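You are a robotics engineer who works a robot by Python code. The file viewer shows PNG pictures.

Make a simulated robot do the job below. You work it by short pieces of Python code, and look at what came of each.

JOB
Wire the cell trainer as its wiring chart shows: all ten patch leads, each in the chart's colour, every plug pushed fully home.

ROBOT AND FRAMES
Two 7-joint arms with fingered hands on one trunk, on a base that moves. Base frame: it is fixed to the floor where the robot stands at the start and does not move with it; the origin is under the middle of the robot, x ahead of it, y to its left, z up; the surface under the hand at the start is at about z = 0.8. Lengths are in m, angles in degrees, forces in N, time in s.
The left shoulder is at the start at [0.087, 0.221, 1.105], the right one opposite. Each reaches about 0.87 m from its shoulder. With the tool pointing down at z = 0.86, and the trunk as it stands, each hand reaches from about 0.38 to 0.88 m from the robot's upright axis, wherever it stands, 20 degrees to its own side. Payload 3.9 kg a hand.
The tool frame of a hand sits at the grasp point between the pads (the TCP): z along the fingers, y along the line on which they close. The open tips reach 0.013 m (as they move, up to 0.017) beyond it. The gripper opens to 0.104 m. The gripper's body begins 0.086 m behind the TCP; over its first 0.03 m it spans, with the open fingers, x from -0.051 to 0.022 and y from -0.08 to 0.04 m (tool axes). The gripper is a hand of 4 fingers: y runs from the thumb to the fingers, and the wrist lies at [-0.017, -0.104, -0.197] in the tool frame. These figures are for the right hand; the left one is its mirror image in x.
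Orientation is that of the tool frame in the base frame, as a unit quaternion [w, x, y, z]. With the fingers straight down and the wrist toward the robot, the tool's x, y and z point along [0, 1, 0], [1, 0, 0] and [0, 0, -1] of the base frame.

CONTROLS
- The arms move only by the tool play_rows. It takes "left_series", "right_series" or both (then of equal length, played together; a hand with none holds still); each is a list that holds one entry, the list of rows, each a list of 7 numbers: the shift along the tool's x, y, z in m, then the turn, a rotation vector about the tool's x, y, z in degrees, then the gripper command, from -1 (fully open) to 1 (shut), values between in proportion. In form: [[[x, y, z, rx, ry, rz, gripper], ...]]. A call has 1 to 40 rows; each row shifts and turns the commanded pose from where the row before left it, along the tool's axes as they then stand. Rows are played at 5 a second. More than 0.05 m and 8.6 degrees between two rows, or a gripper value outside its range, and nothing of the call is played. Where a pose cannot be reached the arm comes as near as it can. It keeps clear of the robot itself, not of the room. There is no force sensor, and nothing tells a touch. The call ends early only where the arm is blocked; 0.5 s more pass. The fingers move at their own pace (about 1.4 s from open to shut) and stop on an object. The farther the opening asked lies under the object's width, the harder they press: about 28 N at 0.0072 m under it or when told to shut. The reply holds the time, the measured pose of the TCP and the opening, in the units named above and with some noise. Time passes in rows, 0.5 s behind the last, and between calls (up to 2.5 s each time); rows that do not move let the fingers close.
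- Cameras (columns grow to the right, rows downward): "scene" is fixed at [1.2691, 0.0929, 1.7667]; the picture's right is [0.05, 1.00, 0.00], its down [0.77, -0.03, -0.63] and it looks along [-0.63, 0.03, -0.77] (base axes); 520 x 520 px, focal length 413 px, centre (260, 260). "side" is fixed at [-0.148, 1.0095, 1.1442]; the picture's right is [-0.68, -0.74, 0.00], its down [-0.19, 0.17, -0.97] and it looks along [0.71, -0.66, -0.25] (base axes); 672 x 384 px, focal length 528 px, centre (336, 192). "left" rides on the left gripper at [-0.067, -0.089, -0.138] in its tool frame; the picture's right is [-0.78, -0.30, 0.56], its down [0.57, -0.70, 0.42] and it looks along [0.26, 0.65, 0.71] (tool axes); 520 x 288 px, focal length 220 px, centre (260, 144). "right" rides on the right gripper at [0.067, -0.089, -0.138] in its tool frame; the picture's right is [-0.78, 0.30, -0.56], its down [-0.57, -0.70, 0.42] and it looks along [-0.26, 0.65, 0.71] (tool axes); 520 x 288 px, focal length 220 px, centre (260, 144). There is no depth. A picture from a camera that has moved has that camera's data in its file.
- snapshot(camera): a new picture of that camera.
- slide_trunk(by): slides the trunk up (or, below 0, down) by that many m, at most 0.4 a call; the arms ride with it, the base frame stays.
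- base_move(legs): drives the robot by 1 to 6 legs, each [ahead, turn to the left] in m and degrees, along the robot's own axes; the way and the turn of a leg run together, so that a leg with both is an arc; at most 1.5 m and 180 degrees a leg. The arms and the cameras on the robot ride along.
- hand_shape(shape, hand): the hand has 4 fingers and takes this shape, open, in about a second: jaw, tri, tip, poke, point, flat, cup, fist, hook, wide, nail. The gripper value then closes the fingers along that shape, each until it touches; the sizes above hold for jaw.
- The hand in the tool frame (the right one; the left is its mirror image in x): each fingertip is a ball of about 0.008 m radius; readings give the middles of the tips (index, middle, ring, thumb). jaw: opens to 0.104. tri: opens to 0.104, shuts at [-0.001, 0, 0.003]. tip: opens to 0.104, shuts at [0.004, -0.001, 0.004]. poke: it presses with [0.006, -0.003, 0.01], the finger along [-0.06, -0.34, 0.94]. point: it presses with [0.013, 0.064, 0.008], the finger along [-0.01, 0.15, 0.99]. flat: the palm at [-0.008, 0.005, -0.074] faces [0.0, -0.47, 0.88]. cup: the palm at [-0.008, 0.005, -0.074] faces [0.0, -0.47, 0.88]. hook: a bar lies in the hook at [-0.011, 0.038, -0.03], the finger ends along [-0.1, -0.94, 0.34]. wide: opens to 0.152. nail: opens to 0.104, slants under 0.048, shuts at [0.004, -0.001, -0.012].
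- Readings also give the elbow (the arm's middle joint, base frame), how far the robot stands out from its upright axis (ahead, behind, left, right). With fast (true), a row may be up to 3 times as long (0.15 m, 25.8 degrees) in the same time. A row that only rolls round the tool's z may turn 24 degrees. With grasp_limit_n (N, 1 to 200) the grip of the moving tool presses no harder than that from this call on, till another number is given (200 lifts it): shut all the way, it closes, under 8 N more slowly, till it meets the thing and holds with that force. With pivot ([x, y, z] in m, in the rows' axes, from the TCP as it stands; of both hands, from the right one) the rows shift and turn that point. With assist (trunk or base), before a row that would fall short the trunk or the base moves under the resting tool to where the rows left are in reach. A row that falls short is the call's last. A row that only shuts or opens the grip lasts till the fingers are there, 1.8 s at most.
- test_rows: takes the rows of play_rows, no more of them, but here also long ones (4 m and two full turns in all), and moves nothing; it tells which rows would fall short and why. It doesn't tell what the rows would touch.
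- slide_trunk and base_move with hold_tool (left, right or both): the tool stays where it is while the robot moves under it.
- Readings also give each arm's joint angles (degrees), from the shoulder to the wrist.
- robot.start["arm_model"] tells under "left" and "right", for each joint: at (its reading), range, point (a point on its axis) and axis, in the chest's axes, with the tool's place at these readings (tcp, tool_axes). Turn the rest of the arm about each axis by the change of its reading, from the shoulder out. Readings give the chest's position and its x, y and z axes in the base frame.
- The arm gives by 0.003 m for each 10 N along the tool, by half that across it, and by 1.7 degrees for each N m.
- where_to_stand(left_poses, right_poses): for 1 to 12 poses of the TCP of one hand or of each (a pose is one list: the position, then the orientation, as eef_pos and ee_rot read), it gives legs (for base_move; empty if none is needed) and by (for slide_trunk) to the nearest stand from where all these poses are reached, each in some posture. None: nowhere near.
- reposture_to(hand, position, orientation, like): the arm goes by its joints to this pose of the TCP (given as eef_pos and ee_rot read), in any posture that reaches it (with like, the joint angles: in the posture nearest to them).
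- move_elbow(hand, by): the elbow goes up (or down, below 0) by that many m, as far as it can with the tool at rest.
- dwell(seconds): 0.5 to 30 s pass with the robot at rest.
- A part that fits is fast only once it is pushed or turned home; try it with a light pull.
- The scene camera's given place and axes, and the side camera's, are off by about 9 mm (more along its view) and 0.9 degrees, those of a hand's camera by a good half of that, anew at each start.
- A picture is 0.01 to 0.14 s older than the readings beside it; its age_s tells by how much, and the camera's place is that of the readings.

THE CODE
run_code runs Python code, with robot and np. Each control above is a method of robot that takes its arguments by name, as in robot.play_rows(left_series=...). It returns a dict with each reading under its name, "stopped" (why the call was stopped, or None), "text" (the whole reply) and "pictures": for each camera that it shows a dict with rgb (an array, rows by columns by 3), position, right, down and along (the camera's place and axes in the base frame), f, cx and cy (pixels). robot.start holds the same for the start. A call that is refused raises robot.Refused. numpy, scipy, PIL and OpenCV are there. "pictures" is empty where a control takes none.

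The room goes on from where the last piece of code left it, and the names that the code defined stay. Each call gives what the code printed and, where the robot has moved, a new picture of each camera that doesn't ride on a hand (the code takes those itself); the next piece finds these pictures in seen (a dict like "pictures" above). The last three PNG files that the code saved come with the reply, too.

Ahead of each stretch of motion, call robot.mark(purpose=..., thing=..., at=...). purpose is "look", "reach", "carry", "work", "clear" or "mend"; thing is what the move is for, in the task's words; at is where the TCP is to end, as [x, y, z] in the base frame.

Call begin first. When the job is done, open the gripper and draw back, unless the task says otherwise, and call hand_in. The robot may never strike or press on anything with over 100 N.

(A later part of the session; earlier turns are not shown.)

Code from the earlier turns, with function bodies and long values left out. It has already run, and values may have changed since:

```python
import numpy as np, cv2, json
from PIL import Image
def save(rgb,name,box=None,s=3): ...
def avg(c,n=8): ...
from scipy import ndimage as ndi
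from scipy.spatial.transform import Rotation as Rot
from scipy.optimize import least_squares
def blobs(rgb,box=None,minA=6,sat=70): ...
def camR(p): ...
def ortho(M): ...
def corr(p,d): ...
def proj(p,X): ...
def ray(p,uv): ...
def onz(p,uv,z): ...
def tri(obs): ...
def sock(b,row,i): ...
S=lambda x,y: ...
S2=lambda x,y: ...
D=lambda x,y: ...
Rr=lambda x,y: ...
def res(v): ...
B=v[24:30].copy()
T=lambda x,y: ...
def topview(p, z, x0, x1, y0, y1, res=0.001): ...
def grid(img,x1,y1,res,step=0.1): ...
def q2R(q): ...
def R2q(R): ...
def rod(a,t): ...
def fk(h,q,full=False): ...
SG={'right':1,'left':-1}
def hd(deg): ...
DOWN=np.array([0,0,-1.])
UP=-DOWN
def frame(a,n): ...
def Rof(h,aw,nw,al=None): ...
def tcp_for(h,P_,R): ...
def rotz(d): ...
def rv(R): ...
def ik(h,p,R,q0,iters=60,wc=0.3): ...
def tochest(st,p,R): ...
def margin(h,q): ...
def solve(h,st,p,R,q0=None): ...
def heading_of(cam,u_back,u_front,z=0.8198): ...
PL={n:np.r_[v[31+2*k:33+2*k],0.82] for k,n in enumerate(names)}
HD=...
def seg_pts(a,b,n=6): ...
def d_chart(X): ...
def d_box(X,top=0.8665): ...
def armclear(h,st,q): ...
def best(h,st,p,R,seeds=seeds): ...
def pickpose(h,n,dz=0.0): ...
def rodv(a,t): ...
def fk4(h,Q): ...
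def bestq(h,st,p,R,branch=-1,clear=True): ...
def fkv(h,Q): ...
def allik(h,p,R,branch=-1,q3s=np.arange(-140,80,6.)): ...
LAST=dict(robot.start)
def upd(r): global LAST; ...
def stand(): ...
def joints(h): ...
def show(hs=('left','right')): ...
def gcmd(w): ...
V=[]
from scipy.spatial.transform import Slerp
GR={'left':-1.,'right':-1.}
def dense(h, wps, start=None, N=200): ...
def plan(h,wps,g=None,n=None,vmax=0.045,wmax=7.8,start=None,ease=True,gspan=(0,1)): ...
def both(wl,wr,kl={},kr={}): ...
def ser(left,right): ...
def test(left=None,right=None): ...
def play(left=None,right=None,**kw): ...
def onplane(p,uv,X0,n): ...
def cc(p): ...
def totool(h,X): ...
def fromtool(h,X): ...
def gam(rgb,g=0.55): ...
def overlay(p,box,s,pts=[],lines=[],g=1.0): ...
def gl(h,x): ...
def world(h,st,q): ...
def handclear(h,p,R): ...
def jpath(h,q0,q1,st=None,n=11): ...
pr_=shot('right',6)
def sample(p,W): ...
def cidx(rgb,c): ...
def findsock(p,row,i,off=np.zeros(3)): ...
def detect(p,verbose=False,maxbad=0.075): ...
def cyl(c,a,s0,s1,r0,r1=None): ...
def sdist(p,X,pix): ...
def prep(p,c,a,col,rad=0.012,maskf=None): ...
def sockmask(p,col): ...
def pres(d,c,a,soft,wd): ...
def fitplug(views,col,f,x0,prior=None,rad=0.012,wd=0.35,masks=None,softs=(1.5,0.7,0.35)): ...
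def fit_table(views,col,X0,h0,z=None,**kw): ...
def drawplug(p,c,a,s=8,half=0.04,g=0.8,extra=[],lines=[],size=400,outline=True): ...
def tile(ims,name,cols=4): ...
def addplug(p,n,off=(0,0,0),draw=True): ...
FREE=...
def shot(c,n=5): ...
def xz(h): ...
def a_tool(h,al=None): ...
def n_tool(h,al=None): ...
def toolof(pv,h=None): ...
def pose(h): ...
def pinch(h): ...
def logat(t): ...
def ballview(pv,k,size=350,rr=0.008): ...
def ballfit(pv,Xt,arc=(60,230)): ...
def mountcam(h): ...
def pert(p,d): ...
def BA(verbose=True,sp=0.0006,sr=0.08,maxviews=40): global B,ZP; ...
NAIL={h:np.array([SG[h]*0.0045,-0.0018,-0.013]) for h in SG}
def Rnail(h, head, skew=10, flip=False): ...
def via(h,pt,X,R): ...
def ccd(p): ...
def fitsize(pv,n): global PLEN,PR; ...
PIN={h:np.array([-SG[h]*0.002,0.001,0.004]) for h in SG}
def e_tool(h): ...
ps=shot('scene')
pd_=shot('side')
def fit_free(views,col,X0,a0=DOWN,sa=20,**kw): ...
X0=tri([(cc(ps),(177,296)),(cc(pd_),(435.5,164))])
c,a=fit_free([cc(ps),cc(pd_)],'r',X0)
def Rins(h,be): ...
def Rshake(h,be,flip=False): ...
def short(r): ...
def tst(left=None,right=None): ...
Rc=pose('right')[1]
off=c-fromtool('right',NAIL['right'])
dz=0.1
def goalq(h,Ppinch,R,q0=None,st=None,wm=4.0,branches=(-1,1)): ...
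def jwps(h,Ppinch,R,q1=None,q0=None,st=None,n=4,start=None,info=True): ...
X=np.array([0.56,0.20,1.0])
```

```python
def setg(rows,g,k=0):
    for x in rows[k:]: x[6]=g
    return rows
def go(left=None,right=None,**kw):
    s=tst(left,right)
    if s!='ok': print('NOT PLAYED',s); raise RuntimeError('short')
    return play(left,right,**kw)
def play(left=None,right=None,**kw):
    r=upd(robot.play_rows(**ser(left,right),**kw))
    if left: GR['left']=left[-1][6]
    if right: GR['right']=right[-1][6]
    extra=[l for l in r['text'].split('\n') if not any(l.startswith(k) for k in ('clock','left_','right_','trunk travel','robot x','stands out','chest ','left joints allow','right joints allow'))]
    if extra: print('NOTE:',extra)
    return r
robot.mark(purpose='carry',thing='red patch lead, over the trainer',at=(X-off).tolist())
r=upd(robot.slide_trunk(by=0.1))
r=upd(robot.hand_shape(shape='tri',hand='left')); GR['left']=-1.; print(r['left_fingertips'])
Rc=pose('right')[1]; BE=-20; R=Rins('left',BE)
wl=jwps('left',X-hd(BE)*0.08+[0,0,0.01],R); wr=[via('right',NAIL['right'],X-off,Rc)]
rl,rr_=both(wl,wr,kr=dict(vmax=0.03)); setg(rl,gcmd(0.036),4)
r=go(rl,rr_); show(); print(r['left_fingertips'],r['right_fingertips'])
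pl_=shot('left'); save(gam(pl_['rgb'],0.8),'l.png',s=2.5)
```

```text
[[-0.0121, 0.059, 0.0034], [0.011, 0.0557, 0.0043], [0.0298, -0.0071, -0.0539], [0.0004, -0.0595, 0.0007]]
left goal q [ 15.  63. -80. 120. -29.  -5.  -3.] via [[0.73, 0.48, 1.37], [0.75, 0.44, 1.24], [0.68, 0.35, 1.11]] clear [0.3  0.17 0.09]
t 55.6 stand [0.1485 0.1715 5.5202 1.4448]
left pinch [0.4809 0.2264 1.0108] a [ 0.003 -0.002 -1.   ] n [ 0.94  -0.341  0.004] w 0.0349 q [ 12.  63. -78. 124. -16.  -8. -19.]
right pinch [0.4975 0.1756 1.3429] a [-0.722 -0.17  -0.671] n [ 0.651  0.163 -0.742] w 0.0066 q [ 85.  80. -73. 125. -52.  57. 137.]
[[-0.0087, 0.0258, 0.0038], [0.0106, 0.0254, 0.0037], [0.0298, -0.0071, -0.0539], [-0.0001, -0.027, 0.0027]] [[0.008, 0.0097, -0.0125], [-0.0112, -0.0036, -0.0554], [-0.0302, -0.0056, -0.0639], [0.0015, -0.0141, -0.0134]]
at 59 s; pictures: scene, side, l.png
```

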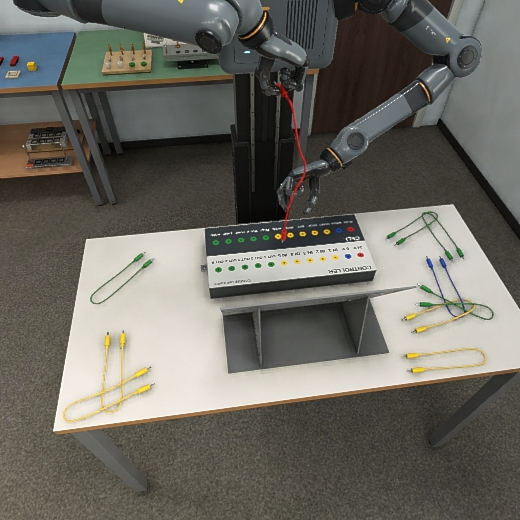

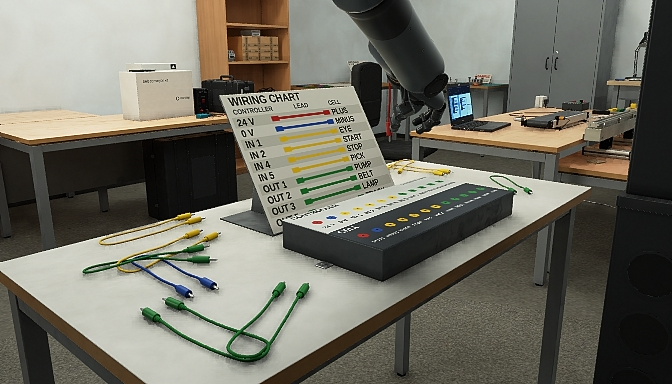

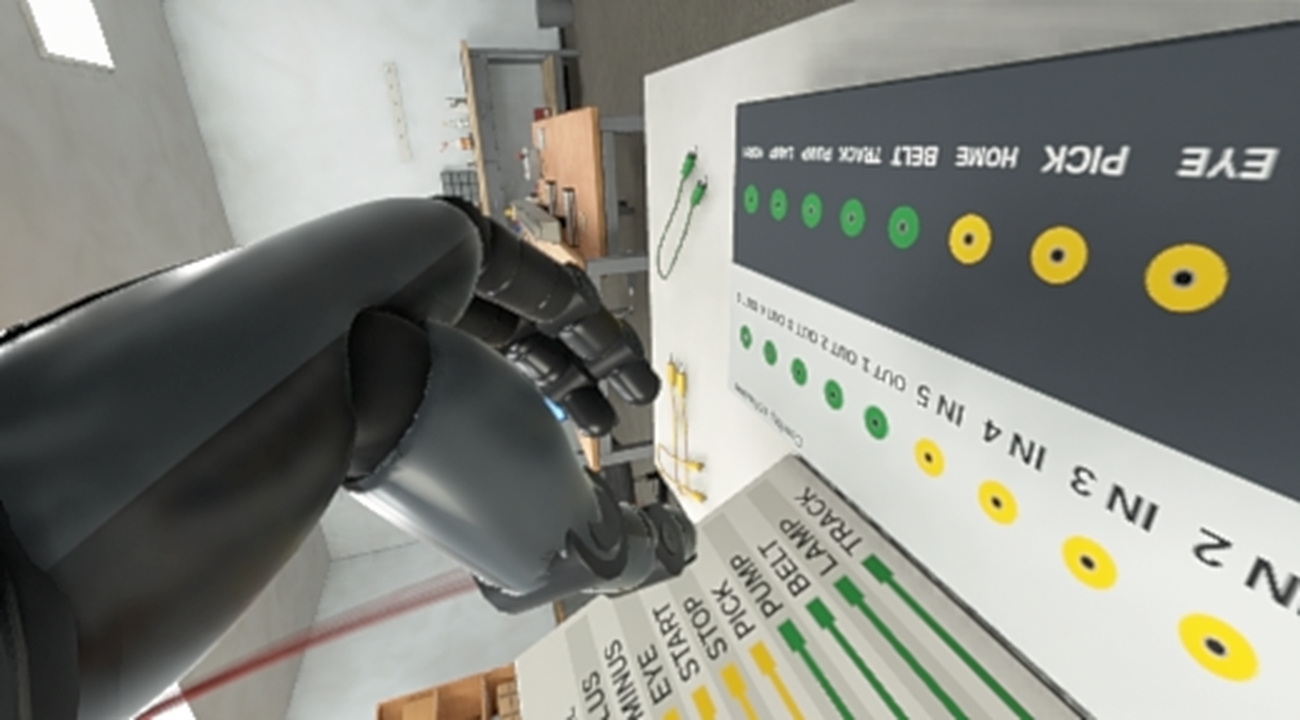

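```python
V.remove(pl_)
def rm(p):
    for k,x in enumerate(V):
        if x is p: V.pop(k); return
uvs=[]
for k in range(6):
    s=robot.snapshot(camera='scene')['pictures']['scene']; f=s['rgb'][215:260,265:305].astype(float); w=np.clip(f[...,0]-np.maximum(f[...,1],f[...,2])*1.8,0,None); ys,xs=np.mgrid[215:260,265:305]; uvs.append(((w*xs).sum()/w.sum(),(w*ys).sum()/w.sum()))
print(np.round(uvs,2))
pl_=shot('left'); ps=shot('scene'); pd_=shot('side'); pr_=shot('right')
print(len(detect(pl_,maxbad=0.11))); BA(sp=0.0009,verbose=False); print(pl_['d'])
save(gam(pr_['rgb'],0.8),'r.png',s=2)
Image.fromarray(np.hstack([overlay(cc(ps),(240,140,350,260),6,g=0.7),overlay(cc(pd_),(350,50,460,170),6,g=0.6)])).save('a.png')
```

```text
Traceback (most recent call last):
  File "code48", line 2, in <module>
    V.remove(pl_)
    ~~~~~~~~^^^^^
ValueError: The truth value of an array with more than one element is ambiguous. Use a.any() or a.all()
at 59 s; pictures: none, as the robot has not moved
```

```python
def rm(p):
    for k,x in enumerate(V):
        if x is p: V.pop(k); return
rm(pl_)
uvs=[]
for k in range(6):
    s=robot.snapshot(camera='scene')['pictures']['scene']; f=s['rgb'][215:260,265:305].astype(float); w=np.clip(f[...,0]-np.maximum(f[...,1],f[...,2])*1.8,0,None); ys,xs=np.mgrid[215:260,265:305]; uvs.append(((w*xs).sum()/w.sum(),(w*ys).sum()/w.sum()))
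print(np.round(uvs,2))
pl_=shot('left'); ps=shot('scene'); pd_=shot('side'); pr_=shot('right')
print(len(detect(pl_,maxbad=0.11))); BA(sp=0.0009,verbose=False); print(pl_['d'])
save(gam(pr_['rgb'],0.8),'r.png',s=2)
Image.fromarray(np.hstack([overlay(cc(ps),(240,140,350,260),6,g=0.7),overlay(cc(pd_),(350,50,460,170),6,g=0.6)])).save('a.png')
```

```text
[[285.31 230.18]
 [285.31 230.2 ]
 [285.31 230.18]
 [285.32 230.17]
 [285.32 230.17]
 [285.31 230.18]]
17
scene [ -6.4   2.9 -23.6] [ 0.32  0.45 -0.18] sd [2.2 2.5 1.8]
side [  8.7   1.3 -23. ] [0.05 0.27 0.14] sd [2.2 1.  2.1]
left [2.2 3.2 0.8] [-0.31  0.07 -0.18] sd [0.4 0.6 0.9]
right [-3.1 -0.7 10.1] [-0.22 -0.33  0.41] sd [0.3 0.3 0.6]
B [0.4802 0.2136 0.855  0.0926 0.0381 0.1054] sd [0.0006 0.0006 0.0005 0.0016] ZP 0.807 0.0006
[-0.0011 -0.0005  0.0002  0.0001  0.0006  0.0002]
at 60 s; pictures: r.png, a.png
```

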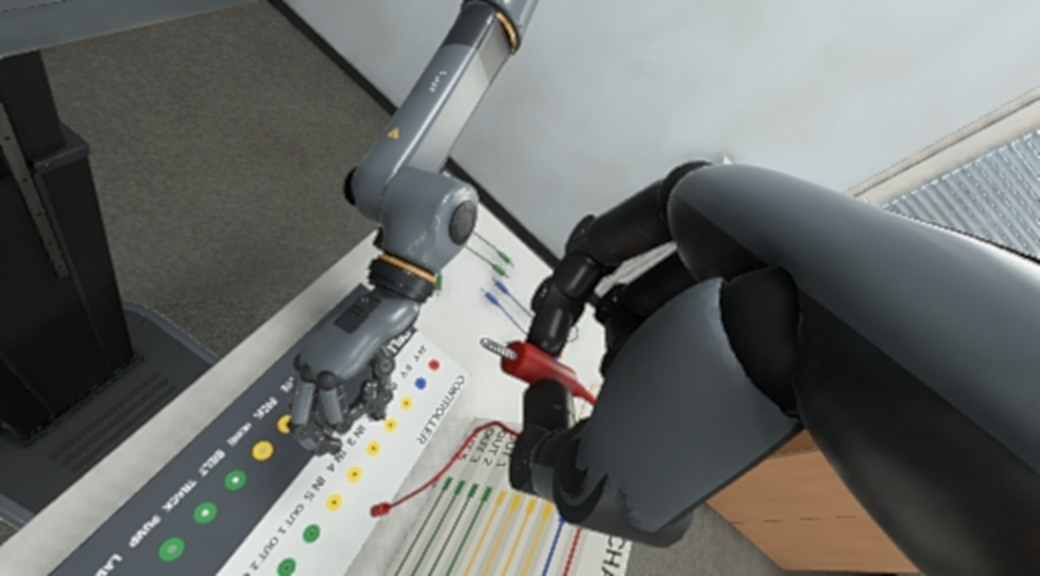

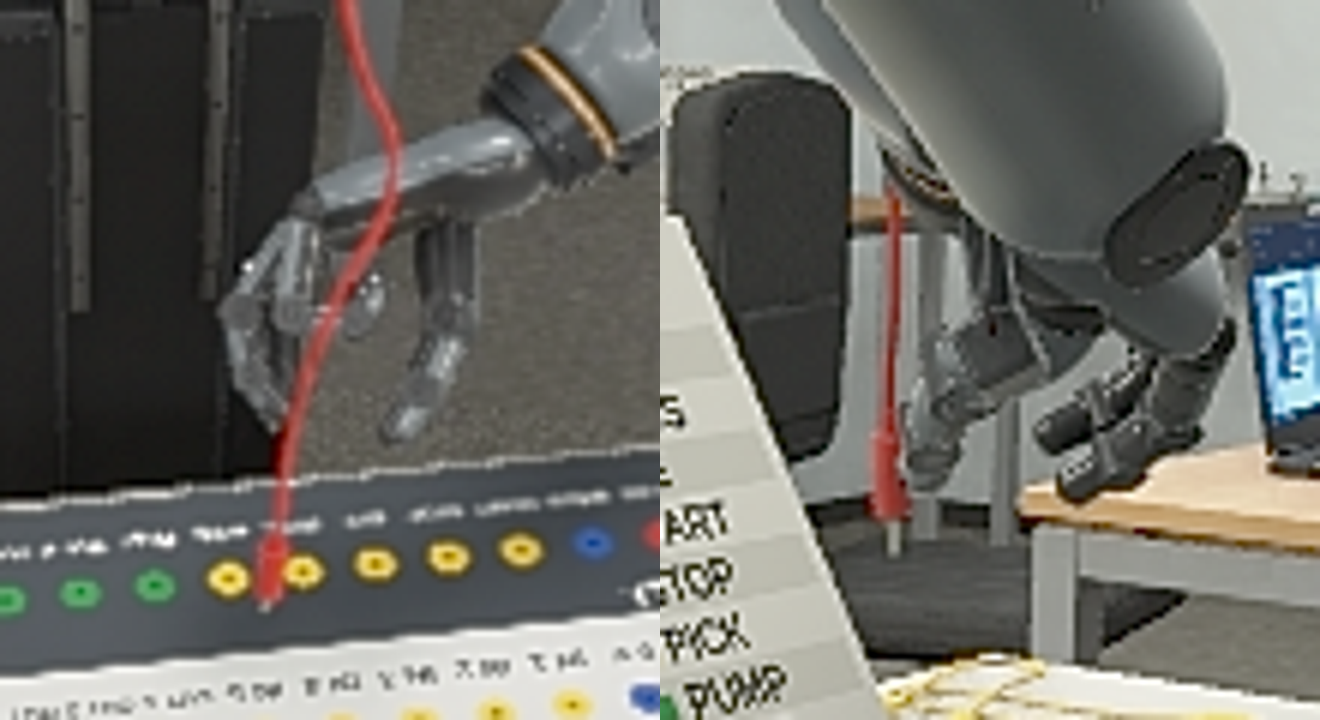

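```python
detect(pr_,maxbad=0.11); detect(ps,maxbad=0.08)
def register(p,sp=0.001,sr=0.1,verbose=True):
    # per-view pose correction from the sockets seen
    q=cc(p); so_=p.get('socks') or []
    if len(so_)<2: p['d']=np.zeros(6); return q
    G=np.array([sock(B,s[0],s[1]) for s in so_]); U=np.array([s[2] for s in so_])
    so=least_squares(lambda d:np.r_[(proj(pert(q,d),G)-U).ravel()/0.2,d[:3]/sp,d[3:]/np.radians(sr)],np.zeros(6),loss='soft_l1',x_scale=1e-3); p['d']=so.x
    if verbose: print('reg',p['cam'],len(so_),(so.x[:3]*1000).round(1),np.degrees(so.x[3:]).round(2),'rms',np.sqrt(np.mean((so.fun[:-6]*.2)**2)).round(2))
    return pert(q,so.x)
qr=register(pr_)
X0=tri([(cc(ps),(285,235)),(cc(pd_),(398,129)),(qr,(190,255))]); c,a=fit_free([cc(ps),cc(pd_),qr],'r',X0); print(X0,c,a)
R=Rof('left',a,hd(BE)); tg=c-a*0.003-pl_['d'][:3]
robot.mark(purpose='reach',thing='red patch lead, hanging plug',at=tcp_for('left',tg,R).tolist())
r=go(left=plan('left',[(tg-hd(BE)*0.025,R),(tg,R)],n=6)); show(['left']); print(tg)
pl_=shot('left'); pd_=shot('side'); ps=shot('scene'); pr_=shot('right'); detect(pl_,maxbad=0.11); detect(pr_,maxbad=0.11); ql=register(pl_); qr=register(pr_)
c2,a2=fit_free([cc(ps),cc(pd_),qr,ql],'r',c,a); print(c2,a2)
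def intool(pv,X): tp,R=toolof(pv); return R.T@(X-tp-pv.get('d',np.zeros(6))[:3])
print('in tool',intool(pl_,c2-a2*0.003)-PIN['left'])
tile([drawplug(x,c2,a2,half=0.04,g=0.6,size=350) for x in (ql,cc(pd_),cc(ps),qr)],'a.png')
```

```text
reg right 12 [-0.8  0.   0.8] [ 0.03  0.08 -0.02] rms 0.04
[0.549  0.1885 0.9964] [0.556  0.1937 0.9963] [ 0.0335 -0.0604 -0.9976]
t 61.8 stand [0.1485 0.1712 5.5202 1.4448]
left pinch [0.5582 0.1943 0.9984] a [ 0.026 -0.062 -0.998] n [ 0.94  -0.339  0.046] w 0.0349 q [ 22.  53. -79. 110. -10.  -3. -17.]
[0.557  0.1943 0.9991]
reg left 10 [-0.7 -1.1  0.2] [-0.01  0.03  0.04] rms 0.05
reg right 11 [-0.8  0.1  0.6] [ 0.03  0.09 -0.01] rms 0.04
[0.5569 0.1931 0.9953] [ 0.0257 -0.0742 -0.9969]
in tool [-0.0007  0.0001 -0.0003]
at 71 s; pictures: scene, side, a.png
```

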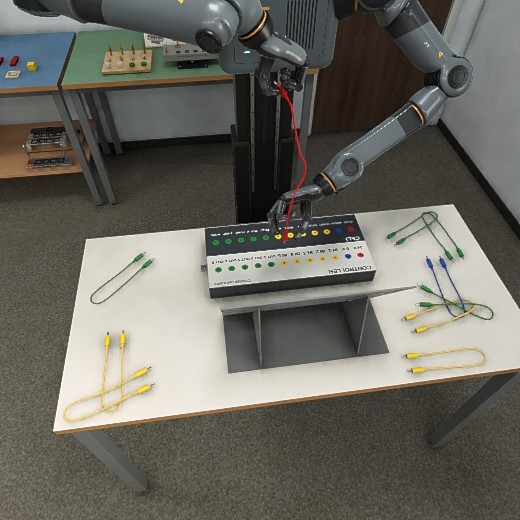

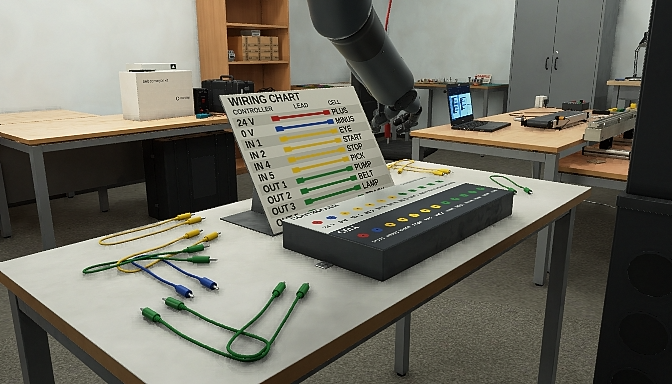

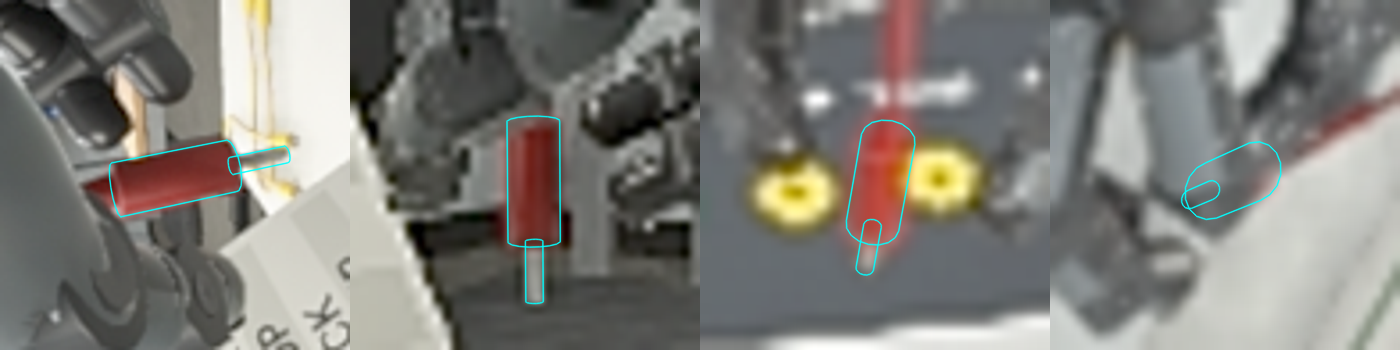

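```python
def shot(c,n=2):
    p=avg(c,n); p['cam']=c; p['t']=LAST['clock']; p['pts']={}; V.append(p); return p
robot.mark(purpose='carry',thing='red patch lead, hanging plug',at=pose('left')[0].tolist())
r=play(left=[[0,0,0,0,0,0,1.0]]*5,grasp_limit_n=7); print(r['clock'],r['left_width'],r['left_fingertips'],r['right_width'])
pl_=shot('left'); pd_=shot('side'); ps=shot('scene'); detect(pl_,maxbad=0.11); ql=register(pl_)
c3,a3=fit_free([cc(ps),cc(pd_),ql],'r',c2,a2); print(c3,a3)
def report(h,pv,c,a):
    tp,R=toolof(pv); ct=intool(pv,c); at=R.T@a; print(h,'in tool c',(ct*1000).round(1),'a',at.round(3),'alpha',round(np.degrees(np.arctan2(at[2],SG[h]*at[0])),1)); return ct,at
report('left',pl_,c3,a3)
tile([drawplug(x,c3,a3,half=0.04,g=0.6,size=450) for x in (ql,cc(pd_),cc(ps))],'a.png')
```

```text
74.3 0.002 [[-0.0081, 0.0103, 0.0037], [0.0103, 0.0084, 0.0047], [0.0305, -0.0055, -0.0621], [0.0004, -0.013, 0.0035]] 0.0067
reg left 10 [-0.7 -1.1  0.2] [-0.    0.03  0.05] rms 0.06
[0.5544 0.1961 0.9917] [ 0.4482 -0.1553 -0.8803]
left in tool c [-5.8 -1.   5.3] a [-0.379 -0.05   0.924] alpha 67.7
at 77 s; pictures: scene, side, a.png
```

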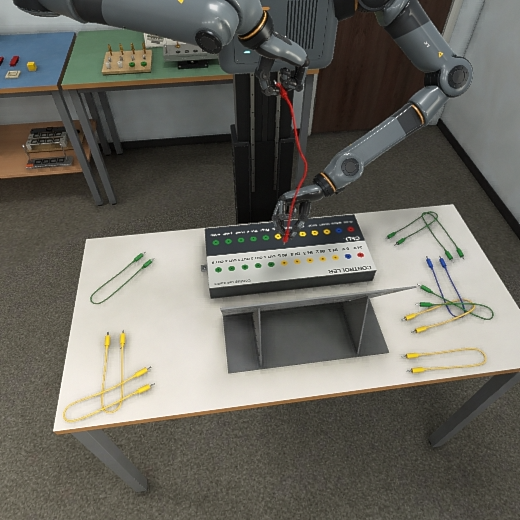

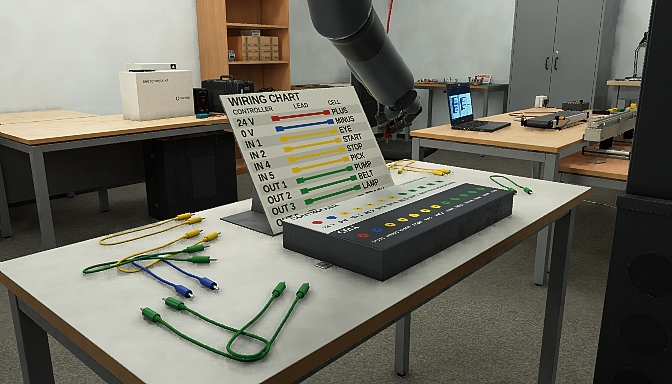

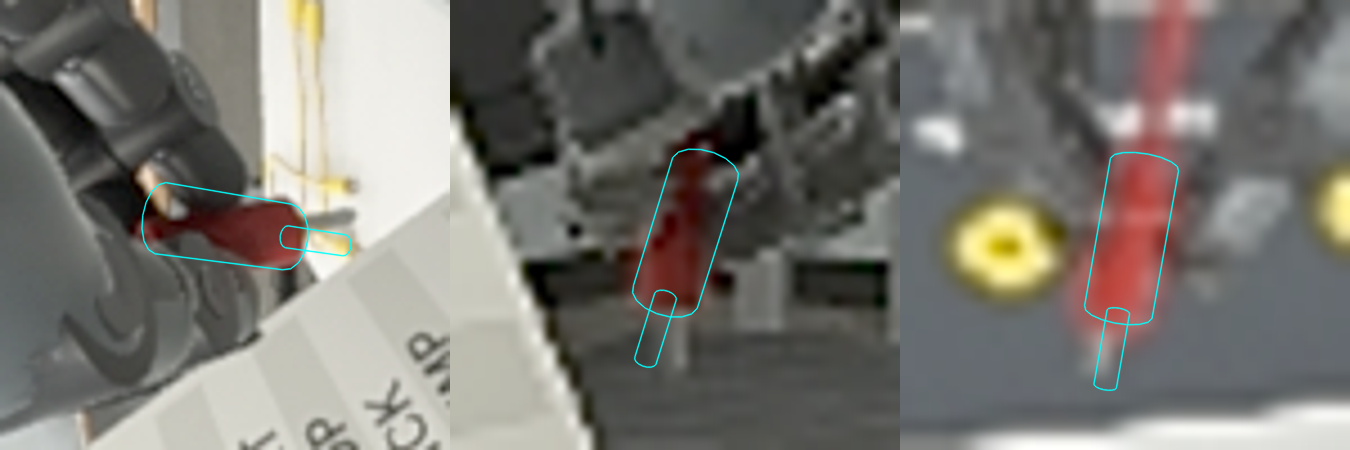

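```python
pl_=shot('left',4); pd_=shot('side',4); ps=shot('scene',4); detect(pl_,maxbad=0.11); ql=register(pl_)
def zoom(p,uv,r=24,size=480,g=0.55):
    box=(int(uv[0])-r,int(uv[1])-r,int(uv[0])+r,int(uv[1])+r); im=np.array(Image.fromarray(gam(p['rgb'],g)).crop(box).resize((size,size),Image.BICUBIC)); s=size/(2*r)
    for k in range(box[0],box[2]):
        if k%5==0: x=int((k-box[0])*s); cv2.line(im,(x,0),(x,8),(0,255,255),1); cv2.putText(im,str(k),(x-10,20),0,0.33,(0,255,255),1) if k%10==0 else None
    for k in range(box[1],box[3]):
        if k%5==0: y=int((k-box[1])*s); cv2.line(im,(0,y),(8,y),(0,255,255),1); cv2.putText(im,str(k),(10,y+3),0,0.33,(0,255,255),1) if k%10==0 else None
    print('zoom',p['cam'],box,s); return im
X=c2+a2*0.008
tile([zoom(pl_,proj(ql,X),40),zoom(pd_,proj(cc(pd_),X),20),zoom(ps,proj(cc(ps),X),15)],'a.png')
```

```text
reg left 10 [-0.7 -1.1  0.2] [-0.01  0.03  0.04] rms 0.05
zoom left (228, 140, 308, 220) 6.0
zoom side (367, 113, 407, 153) 12.0
zoom scene (270, 222, 300, 252) 16.0
at 81 s; pictures: a.png
```

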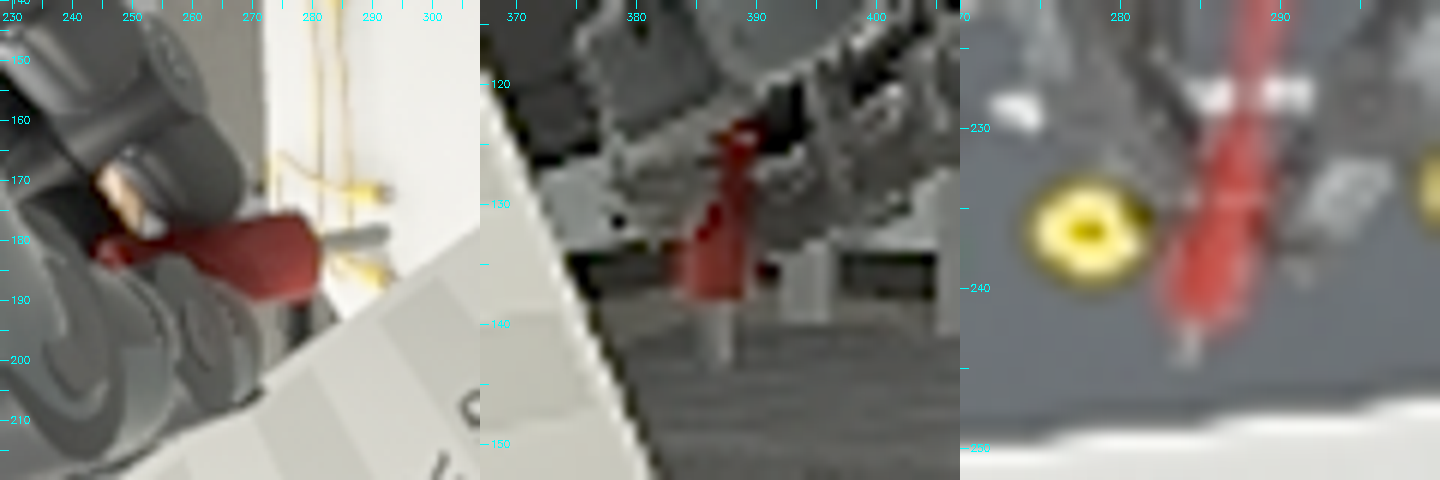

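```python
tip=tri([(ql,(292.8,178.8)),(cc(pd_),(387,143.8)),(cc(ps),(284,245.2))]); print('tip',tip,(intool(pl_,tip)*1000).round(1),'nominal',((PIN['left']+a_tool('left')*0.0308)*1000).round(1),[proj(x,tip) for x in (ql,cc(pd_),cc(ps))])
def nailpose(h,n,flip,dz=0):
    R=Rnail(h,HD[n],flip=flip); return PL[n]+[0,0,dz]-R@NAIL[h],R
for bx in (0.04,0.15):
  for tz in (1.15,1.3):
    st=(bx,0.161+(bx-0.04)*0.096,5.5,tz); out={}
    for n,h in [('yC1','right'),('yD1','right'),('gD1','right'),('b1','left'),('yA1','left'),('yB1','left'),('gC1','left'),('gC2','left'),('gA2','left'),('gB1','left')]:
        out[n]=[round(max(bestq(h,st,*nailpose(h,n,f),branch=b)[1] for b in (-1,1))) for f in (False,True)]
    print(st,out)
st=(0.04,0.161,5.5,1.445)
for X in [(0.48,0.25,1.24),(0.52,0.25,1.24),(0.5,0.35,1.24)]:
    print(X,[round(max(bestq('left',st,tcp_for('left',X,Rins('left',be)),Rins('left',be),branch=b,clear=False)[1] for b in (-1,1))) for be in (-40,-20,0)])
for row,i in [(0,0),(0,1),(0,5),(0,11),(1,0),(1,5),(1,10)]:
    X=sock(B,row,i)+[0,0,0.017]
    print(row,i,[[(round(max(bestq(h,st[:3]+(tz,),tcp_for(h,X,Rins(h,be)),Rins(h,be),branch=b,clear=False)[1] for b in (-1,1)))) for be in (-15,5,35,60)] for h in SG for tz in (1.3,1.445)])
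```

```text
tip [0.5618 0.1901 0.9645] [-21.2   0.8  29.6] nominal [-20.9   1.   24.6] [array([292.9146, 179.055 ]), array([386.8198, 143.9252]), array([283.8291, 245.0083])]
(0.04, 0.161, 5.5, 1.15) {'yC1': [-1, 30], 'yD1': [-1, -1], 'gD1': [30, 28], 'b1': [30, 30], 'yA1': [8, -1], 'yB1': [11, -1], 'gC1': [30, 13], 'gC2': [30, -1], 'gA2': [21, 30], 'gB1': [30, 30]}
(0.04, 0.161, 5.5, 1.3) {'yC1': [-1, -1], 'yD1': [-1, -1], 'gD1': [30, 30], 'b1': [16, 30], 'yA1': [8, -1], 'yB1': [-1, -1], 'gC1': [30, -1], 'gC2': [30, -1], 'gA2': [30, 30], 'gB1': [30, -1]}
(0.15, 0.17156, 5.5, 1.15) {'yC1': [30, 30], 'yD1': [30, -1], 'gD1': [30, 29], 'b1': [30, 30], 'yA1': [8, 16], 'yB1': [11, -1], 'gC1': [30, 26], 'gC2': [30, 17], 'gA2': [3, 30], 'gB1': [30, 30]}
(0.15, 0.17156, 5.5, 1.3) {'yC1': [-1, 30], 'yD1': [30, -1], 'gD1': [30, 30], 'b1': [30, 30], 'yA1': [8, -1], 'yB1': [11, -1], 'gC1': [30, 25], 'gC2': [30, -1], 'gA2': [27, 30], 'gB1': [30, 30]}
(0.48, 0.25, 1.24) [30, 19, 8]
(0.52, 0.25, 1.24) [30, 27, 17]
(0.5, 0.35, 1.24) [30, 28, 17]
0 0 [[23, 30, 30, 30], [3, 12, 23, -1], [30, 30, 30, 30], [30, 30, 30, 30]]
0 1 [[30, 30, 30, 30], [14, 23, 30, -1], [30, 30, 30, 30], [30, 30, 30, 30]]
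0 5 [[30, 30, 30, 30], [30, 30, 30, 27], [30, 30, 30, 30], [30, 30, 30, 30]]
0 11 [[30, 30, 30, 30], [30, 30, 30, 19], [30, 30, 22, 4], [25, 18, 2, -1]]
1 0 [[22, 30, 30, 30], [12, 22, 29, 30], [30, 30, 22, 25], [30, 30, 30, 30]]
1 5 [[30, 29, 30, 30], [30, 30, 30, 30], [30, 26, 30, 30], [30, 30, 30, 30]]
1 10 [[22, 29, 30, 30], [30, 30, 30, 30], [30, 30, 28, 13], [30, 30, 20, -1]]
at 81 s; pictures: none, as the robot has not moved
```

```python
HS=np.array([[0,0,0,.02],[-.01,.04,-.04,.032],[-.01,.045,-.085,.038],[0,-.035,-.035,.022],[0,-.03,-.085,.033],[-.012,0,-.115,.042],[-.015,-.05,-.15,.046],[-.017,-.104,-.197,.058],[.067,-.089,-.138,.028]])
def spheres(h,p,R): return p+(HS[:,:3]*[SG[h],1,1])@R.T
def rollout(h,rows,start=None):
    p,R=pose(h) if start is None else start; out=[]
    for x in rows or []:
        p=p+R@np.array(x[:3]); R=R@Rot.from_rotvec(np.radians(x[3:6])).as_matrix(); out.append((p,R))
    return out
def check(rl,rr_,verbose=True):
    L=rollout('left',rl); Rr_=rollout('right',rr_); n=max(len(L),len(Rr_)); L=L or [pose('left')]*n; Rr_=Rr_ or [pose('right')]*n; hh=[];env=[];dd=[]
    for (pl1,Rl1),(pr1,Rr1) in zip(L,Rr_):
        a=spheres('left',pl1,Rl1); b=spheres('right',pr1,Rr1)
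        hh.append((np.linalg.norm(a[:,None]-b[None],axis=2)-HS[:,3][:,None]-HS[:,3][None]).min()); X=np.vstack([a,b])
        env.append((np.minimum(np.minimum(d_chart(X),d_box(X,B[2])),X[:,2]-0.8)-np.r_[HS[:,3],HS[:,3]]).min()); dd.append(np.linalg.norm(pl1-pr1))
    if verbose: print('rows',n,'hand-hand min %.3f env min %.3f tcp dist %.3f..%.3f end %.3f'%(min(hh),min(env),min(dd),max(dd),dd[-1]))
    return min(hh),min(env),dd
CH0=FREE['cBR'].copy(); CHu=FREE['cTL']-FREE['cTR']; print(np.linalg.norm(CHu),FREE); CHu/=np.linalg.norm(CHu); CHv=FREE['cTR']-CH0; CHv-=CHu*(CHv@CHu); CHh=np.linalg.norm(CHv); CHv/=CHh
def d_chart(X):
    r=X-CH0; u=np.clip(r@CHu,0,0.422); w=np.clip(r@CHv,0,CHh); return np.linalg.norm(r-u[:,None]*CHu-w[:,None]*CHv,axis=1)
def d_box(X,top=0.855):
    r=(X-np.array([0.476,0.2135,0]))@rotz(5.3); e=np.maximum(np.abs(r[:,:2])-[0.115,0.241],0); return np.sqrt((e**2).sum(1)+np.maximum(X[:,2]-top,0)**2)
def mix(Ra,Rb,u): return Slerp([0,1],Rot.from_matrix([Ra,Rb]))(u).as_matrix()
robot.mark(purpose='carry',thing='red patch lead, for the regrip of its first plug',at=[0.58,0.25,1.0])
r=upd(robot.base_move(legs=[[-0.11,0]])); show(); print(r['left_fingertips'],r['right_fingertips'])
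RB=Rins('left',-20); RA=Rins('right',25); Ra0=pose('right')[1]; Rb0=pose('left')[1]
wl=[(np.array([0.46,0.27,1.08]),mix(Rb0,RB,.5)),(np.array([0.50,0.30,1.235]),RB)]
wr=[via('right',NAIL['right'],[0.51,0.10,1.26],mix(Ra0,RA,.2)),via('right',NAIL['right'],[0.575,0.15,1.10],mix(Ra0,RA,.7)),via('right',NAIL['right'],[0.56,0.245,1.0],RA)]
rl,rr_=both(wl,wr,kl=dict(vmax=0.035),kr=dict(vmax=0.035)); check(rl,rr_); print(tst(rl,rr_))
```

```text
0.4208393587636816 {'cTL': array([0.7803, 0.453 , 1.0675]), 'cTR': array([0.8203, 0.034 , 1.0651]), 'cBR': array([0.6702, 0.0192, 0.8043]), 'bolt': array([ 0.501 , -0.0377,  0.8038])}
t 82.4 stand [0.0339 0.1605 5.5145 1.4455]
left pinch [0.4466 0.1836 1.    ] a [ 0.03  -0.062 -0.998] n [ 0.939 -0.339  0.05 ] w 0.002 q [ 22.  53. -79. 110. -10.  -3. -17.]
right pinch [0.3848 0.1644 1.3436] a [-0.721 -0.172 -0.671] n [ 0.651  0.162 -0.742] w 0.0065 q [ 85.  80. -73. 125. -52.  57. 137.]
[[-0.0081, 0.0103, 0.0037], [0.0103, 0.0084, 0.0047], [0.0293, -0.0051, -0.0639], [0.0004, -0.013, 0.0035]] [[0.008, 0.0097, -0.0125], [-0.0111, -0.0033, -0.0528], [-0.0302, -0.0063, -0.06], [0.0006, -0.015, -0.013]]
rows 16 hand-hand min 0.058 env min 0.120 tcp dist 0.188..0.339 end 0.258
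ok
at 84 s; pictures: scene, side
```

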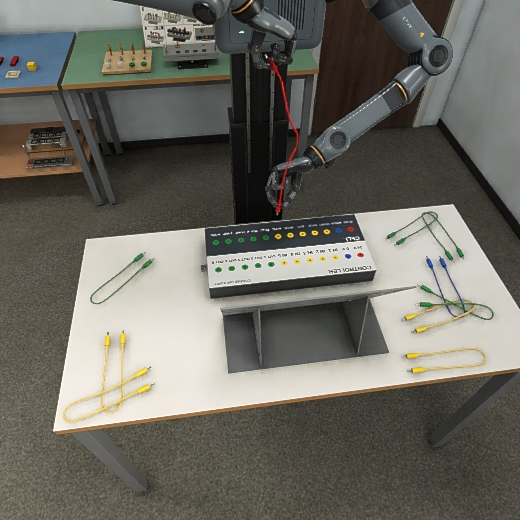

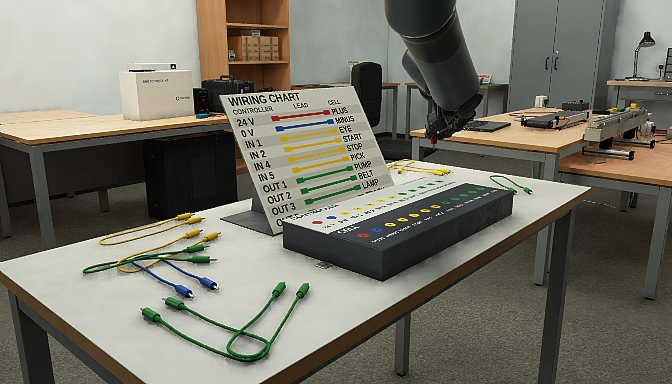

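```python
r=play(rl,rr_); show(); print(r['left_fingertips'],r['right_fingertips'])
pr_=shot('right'); pl_=shot('left')
Image.fromarray(np.vstack([overlay(x,(0,0,520,288),2,g=0.7) for x in (pr_,pl_)])).save('a.png')
```

```text
t 90.5 stand [0.035  0.1611 5.5202 1.4451]
left pinch [0.4977 0.2996 1.2352] a [ 0.002  0.001 -1.   ] n [ 0.941 -0.337  0.001] w 0.002 q [  80.   93. -108.  131.  -12.   14.   22.]
right pinch [0.5756 0.2563 0.9912] a [-0.001  0.001 -1.   ] n [ 0.908  0.418 -0.001] w 0.0067 q [ 36.  37. -72.  78. -66.  12.  51.]
[[-0.0081, 0.0103, 0.0037], [0.0103, 0.0084, 0.0047], [0.0293, -0.0051, -0.0639], [0.0004, -0.013, 0.0035]] [[0.0083, 0.0079, -0.0124], [-0.0108, -0.0034, -0.0549], [-0.0298, -0.0065, -0.063], [0.0006, -0.0136, -0.0128]]
at 91 s; pictures: scene, side, a.png
```

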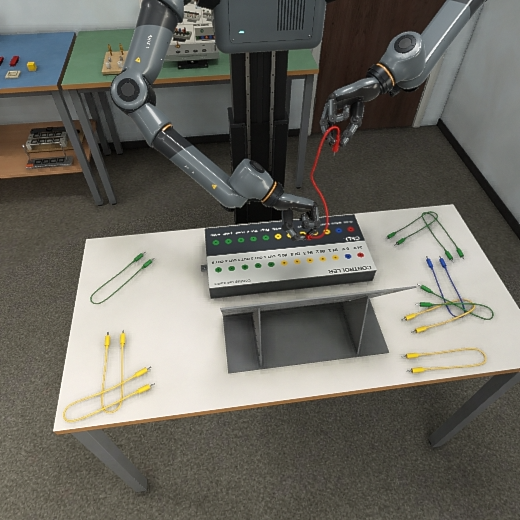

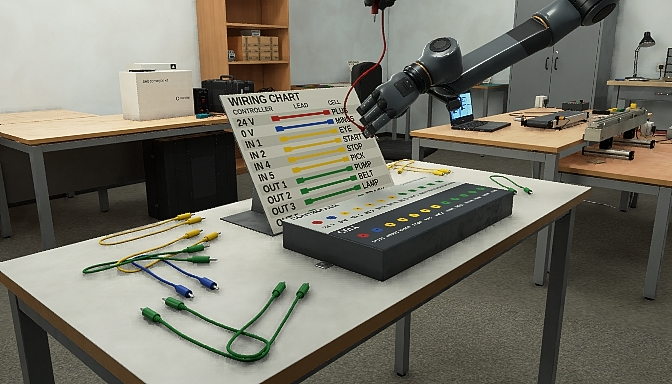

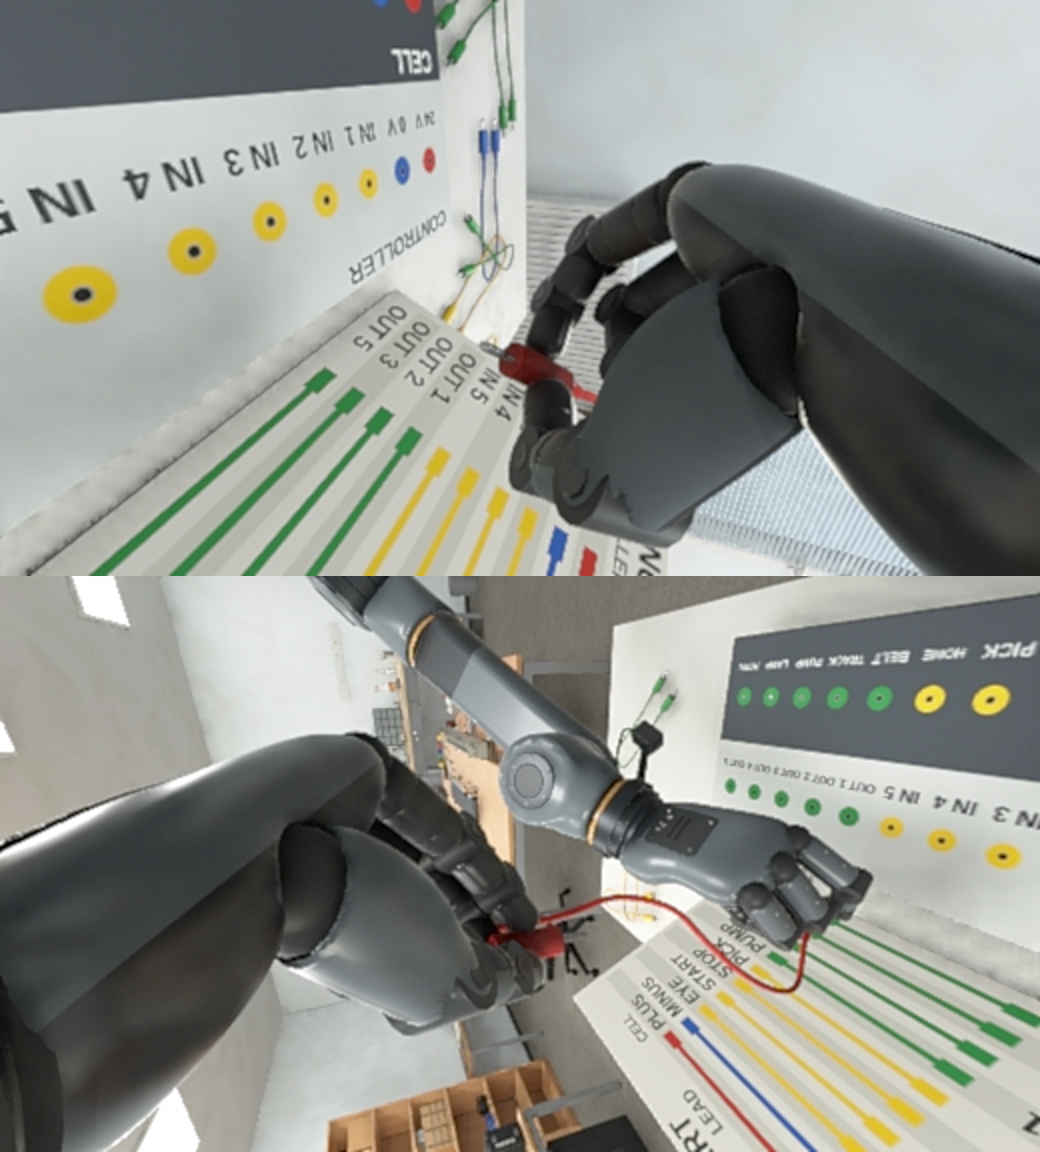

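```python
robot.mark(purpose='reach',thing='red patch lead, first plug (regrip upright)',at=[0.55,0.25,0.98])
RA=Rins('right',30)
rows=[[0,0,0,0,0,0,gcmd(0.05)]]+setg(plan('right',[(np.array([0.475,0.195,1.0]),RA)],n=5),gcmd(0.05))
r=go(right=rows)
r=upd(robot.hand_shape(shape='tri',hand='right')); GR['right']=-1.; show(); print(r['left_fingertips'],r['right_fingertips'])
```

```text
t 94.7 stand [0.035  0.1609 5.5145 1.445 ]
left pinch [0.4975 0.2995 1.2351] a [ 0.002  0.001 -1.   ] n [ 0.941 -0.337  0.002] w 0.002 q [  80.   93. -108.  131.  -12.   14.   22.]
right pinch [0.474  0.1944 1.0002] a [ 0.    -0.003 -1.   ] n [ 0.866  0.501 -0.001] w 0.0902 q [ 24.  54. -71. 100. -68.  11.  45.]
[[-0.0081, 0.0103, 0.0037], [0.0103, 0.0084, 0.0047], [0.0293, -0.0051, -0.0639], [0.0004, -0.013, 0.0035]] [[0.0118, 0.058, 0.0033], [-0.0106, 0.0537, 0.0041], [-0.0304, -0.0069, -0.0541], [-0.0001, -0.0584, 0.0008]]
at 96 s; pictures: scene, side
```

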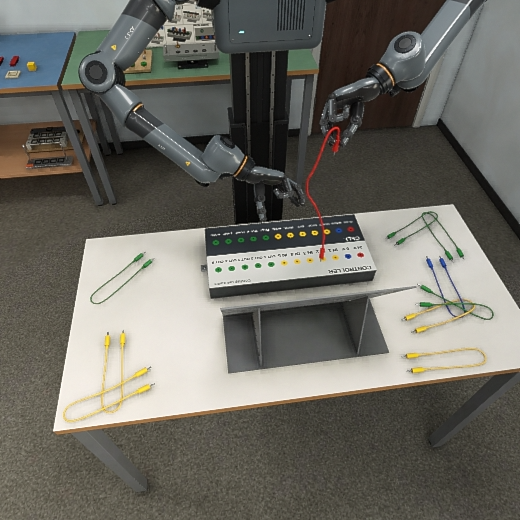

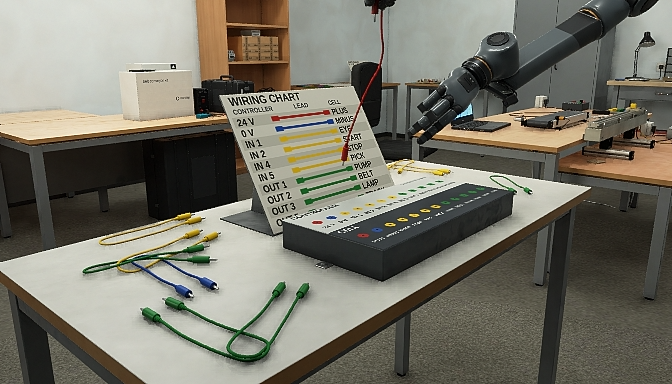

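```python
def chroma(rgb,col):
    im=rgb.astype(np.float32)
    if col=='y': return np.minimum(im[...,0],im[...,1]*1.15)-im[...,2]
    k='rgb'.index(col); o=[j for j in range(3) if j!=k]; return im[...,k]-np.maximum(im[...,o[0]],im[...,o[1]])
def settle(cam,col,X,maxn=25,tol=0.12):
    prev=None; good=0
    for k in range(maxn):
        s=robot.snapshot(camera=cam)['pictures'][cam]; s['cam']=cam; q=cc(s); uv=proj(q,X); rp=int(0.09*q['f']/((X-q['position'])@q['along']))
        x0,y0=max(int(uv[0])-rp,0),max(int(uv[1])-rp,0); w=np.clip(chroma(s['rgb'][y0:int(uv[1])+rp,x0:int(uv[0])+rp],col)-30,0,40); w=ndi.gaussian_filter(w,1)
        if prev is not None:
            d=np.abs(w-prev).max()/40
            good=good+1 if d<tol else 0
            if good>=3: break
        prev=w
    print('settled after',k+1); 
def views(cs=('scene','side','left','right'),n=2):
    out={}
    for c_ in cs:
        p=shot(c_,n)
        if c_ in SG: detect(p,maxbad=0.11); q=register(p,verbose=False)
        else: q=cc(p)
        q['src']=p; out[c_]=q
    return out
def search(Q,col,X,rad=0.07,step=0.003,a=DOWN):
    g=np.arange(-rad,rad+1e-9,step); G=np.stack(np.meshgrid(g,g,g,indexing='ij'),-1).reshape(-1,3)+X; S_=np.zeros(len(G))
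    for q in Q:
        ch=chroma(q['rgb'],col); m=np.clip((ch-12)/25,0,1); d=(X-q['position'])@q['along']; rp=0.005*q['f']/max(d,0.05)
        if q['cam'] is not None:
            xs,ys=np.meshgrid(np.arange(m.shape[1])+.5,np.arange(m.shape[0])+.5); m=m*sockmask(q,col)(np.c_[xs.ravel(),ys.ravel()]).reshape(m.shape)
        m=ndi.gaussian_filter(m.astype(np.float32),rp*0.7); f=lambda Y:ndi.map_coordinates(m,(proj(q,Y)-.5).T[::-1],order=1)
        S_+=(f(G)+f(G+a*0.009)+f(G-a*0.009))/3-0.5*f(G+a*0.027)
    k=np.argmax(S_); return G[k],S_[k]
settle('side','r',np.array([0.58,0.29,0.96]))
Q=views(); X0,s=search(list(Q.values()),'r',np.array([0.58,0.29,0.96])); print(X0,s)
c,a=fit_free(list(Q.values()),'r',X0); print(c,a)
tile([drawplug(x,c,a,half=0.04,g=0.6,size=350) for x in Q.values()],'a.png')
```

```text
settled after 7
[0.513 0.274 0.938] 3.5108625888824463
[0.5133 0.2723 0.9389] [ 0.005  -0.1104 -0.9939]
at 105 s; pictures: a.png
```

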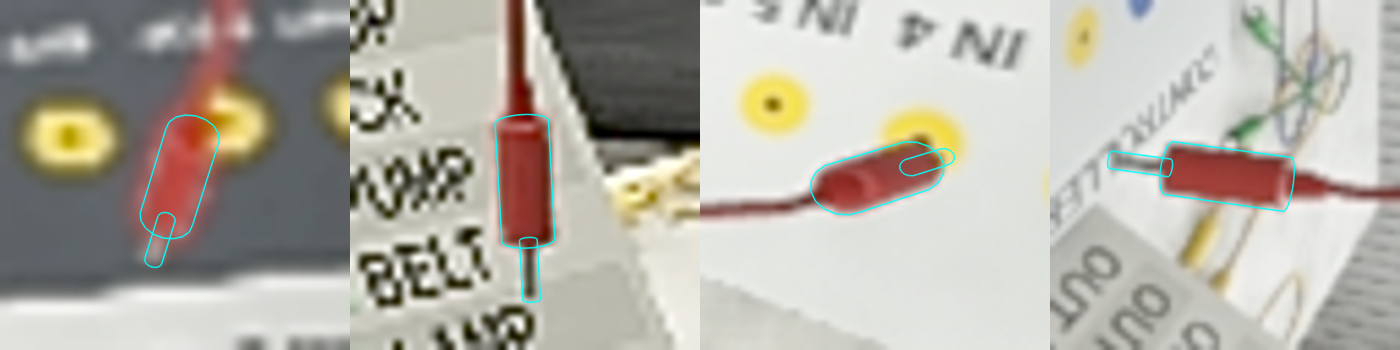

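```python
def grab(h,col,c,a,be,Q,back=0.002,force=7,name=''):
    R=Rof(h,a,hd(be)); tg=c-a*back-Q[h]['src']['d'][:3]; nn=R@n_tool(h)
    robot.mark(purpose='reach',thing=name,at=tcp_for(h,tg,R).tolist())
    rows=plan(h,[(tg-nn*0.035,R),(tg,R)],vmax=0.025,wmax=6); setg(rows,gcmd(0.036))
    r=go(**{h:rows}); 
    Q=views(n=1); c2,a2=fit_free(list(Q.values()),col,c,a,wd=0.15); e=intool(Q[h]['src'],c2-a2*back)-PIN[h]; print('w',r[h+'_width'],'err in tool',(e*1000).round(1),'a',a2.round(3))
    return Q,c2,a2,e
Q,c2,a2,e=grab('right','r',c,a,30,Q,name='red patch lead, first plug (regrip upright)')
ims=[drawplug(x,c2,a2,half=0.04,g=0.6,size=350) for x in Q.values()]
if abs(e@n_tool('right'))<0.0025 and np.abs(e).max()<0.004:
    robot.mark(purpose='carry',thing='red patch lead, first plug',at=pose('right')[0].tolist())
    r=play(right=[[0,0,0,0,0,0,1.0]]*4,grasp_limit_n=7); print(r['clock'],r['right_width'],r['right_fingertips'])
    Q=views(); ims+=[drawplug(x,c2,a2,half=0.04,g=0.6,size=350,outline=False) for x in Q.values()]
tile(ims,'a.png')
```

```text
w 0.0346 err in tool [-0.4  0.2  2. ] a [ 0.011 -0.116 -0.993]
110.1 0.0014 [[0.0062, 0.0065, 0.0043], [-0.0122, 0.0087, 0.0051], [-0.03, -0.0069, -0.0598], [-0.0003, -0.0148, 0.0029]]
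at 110 s; pictures: scene, side, a.png
```

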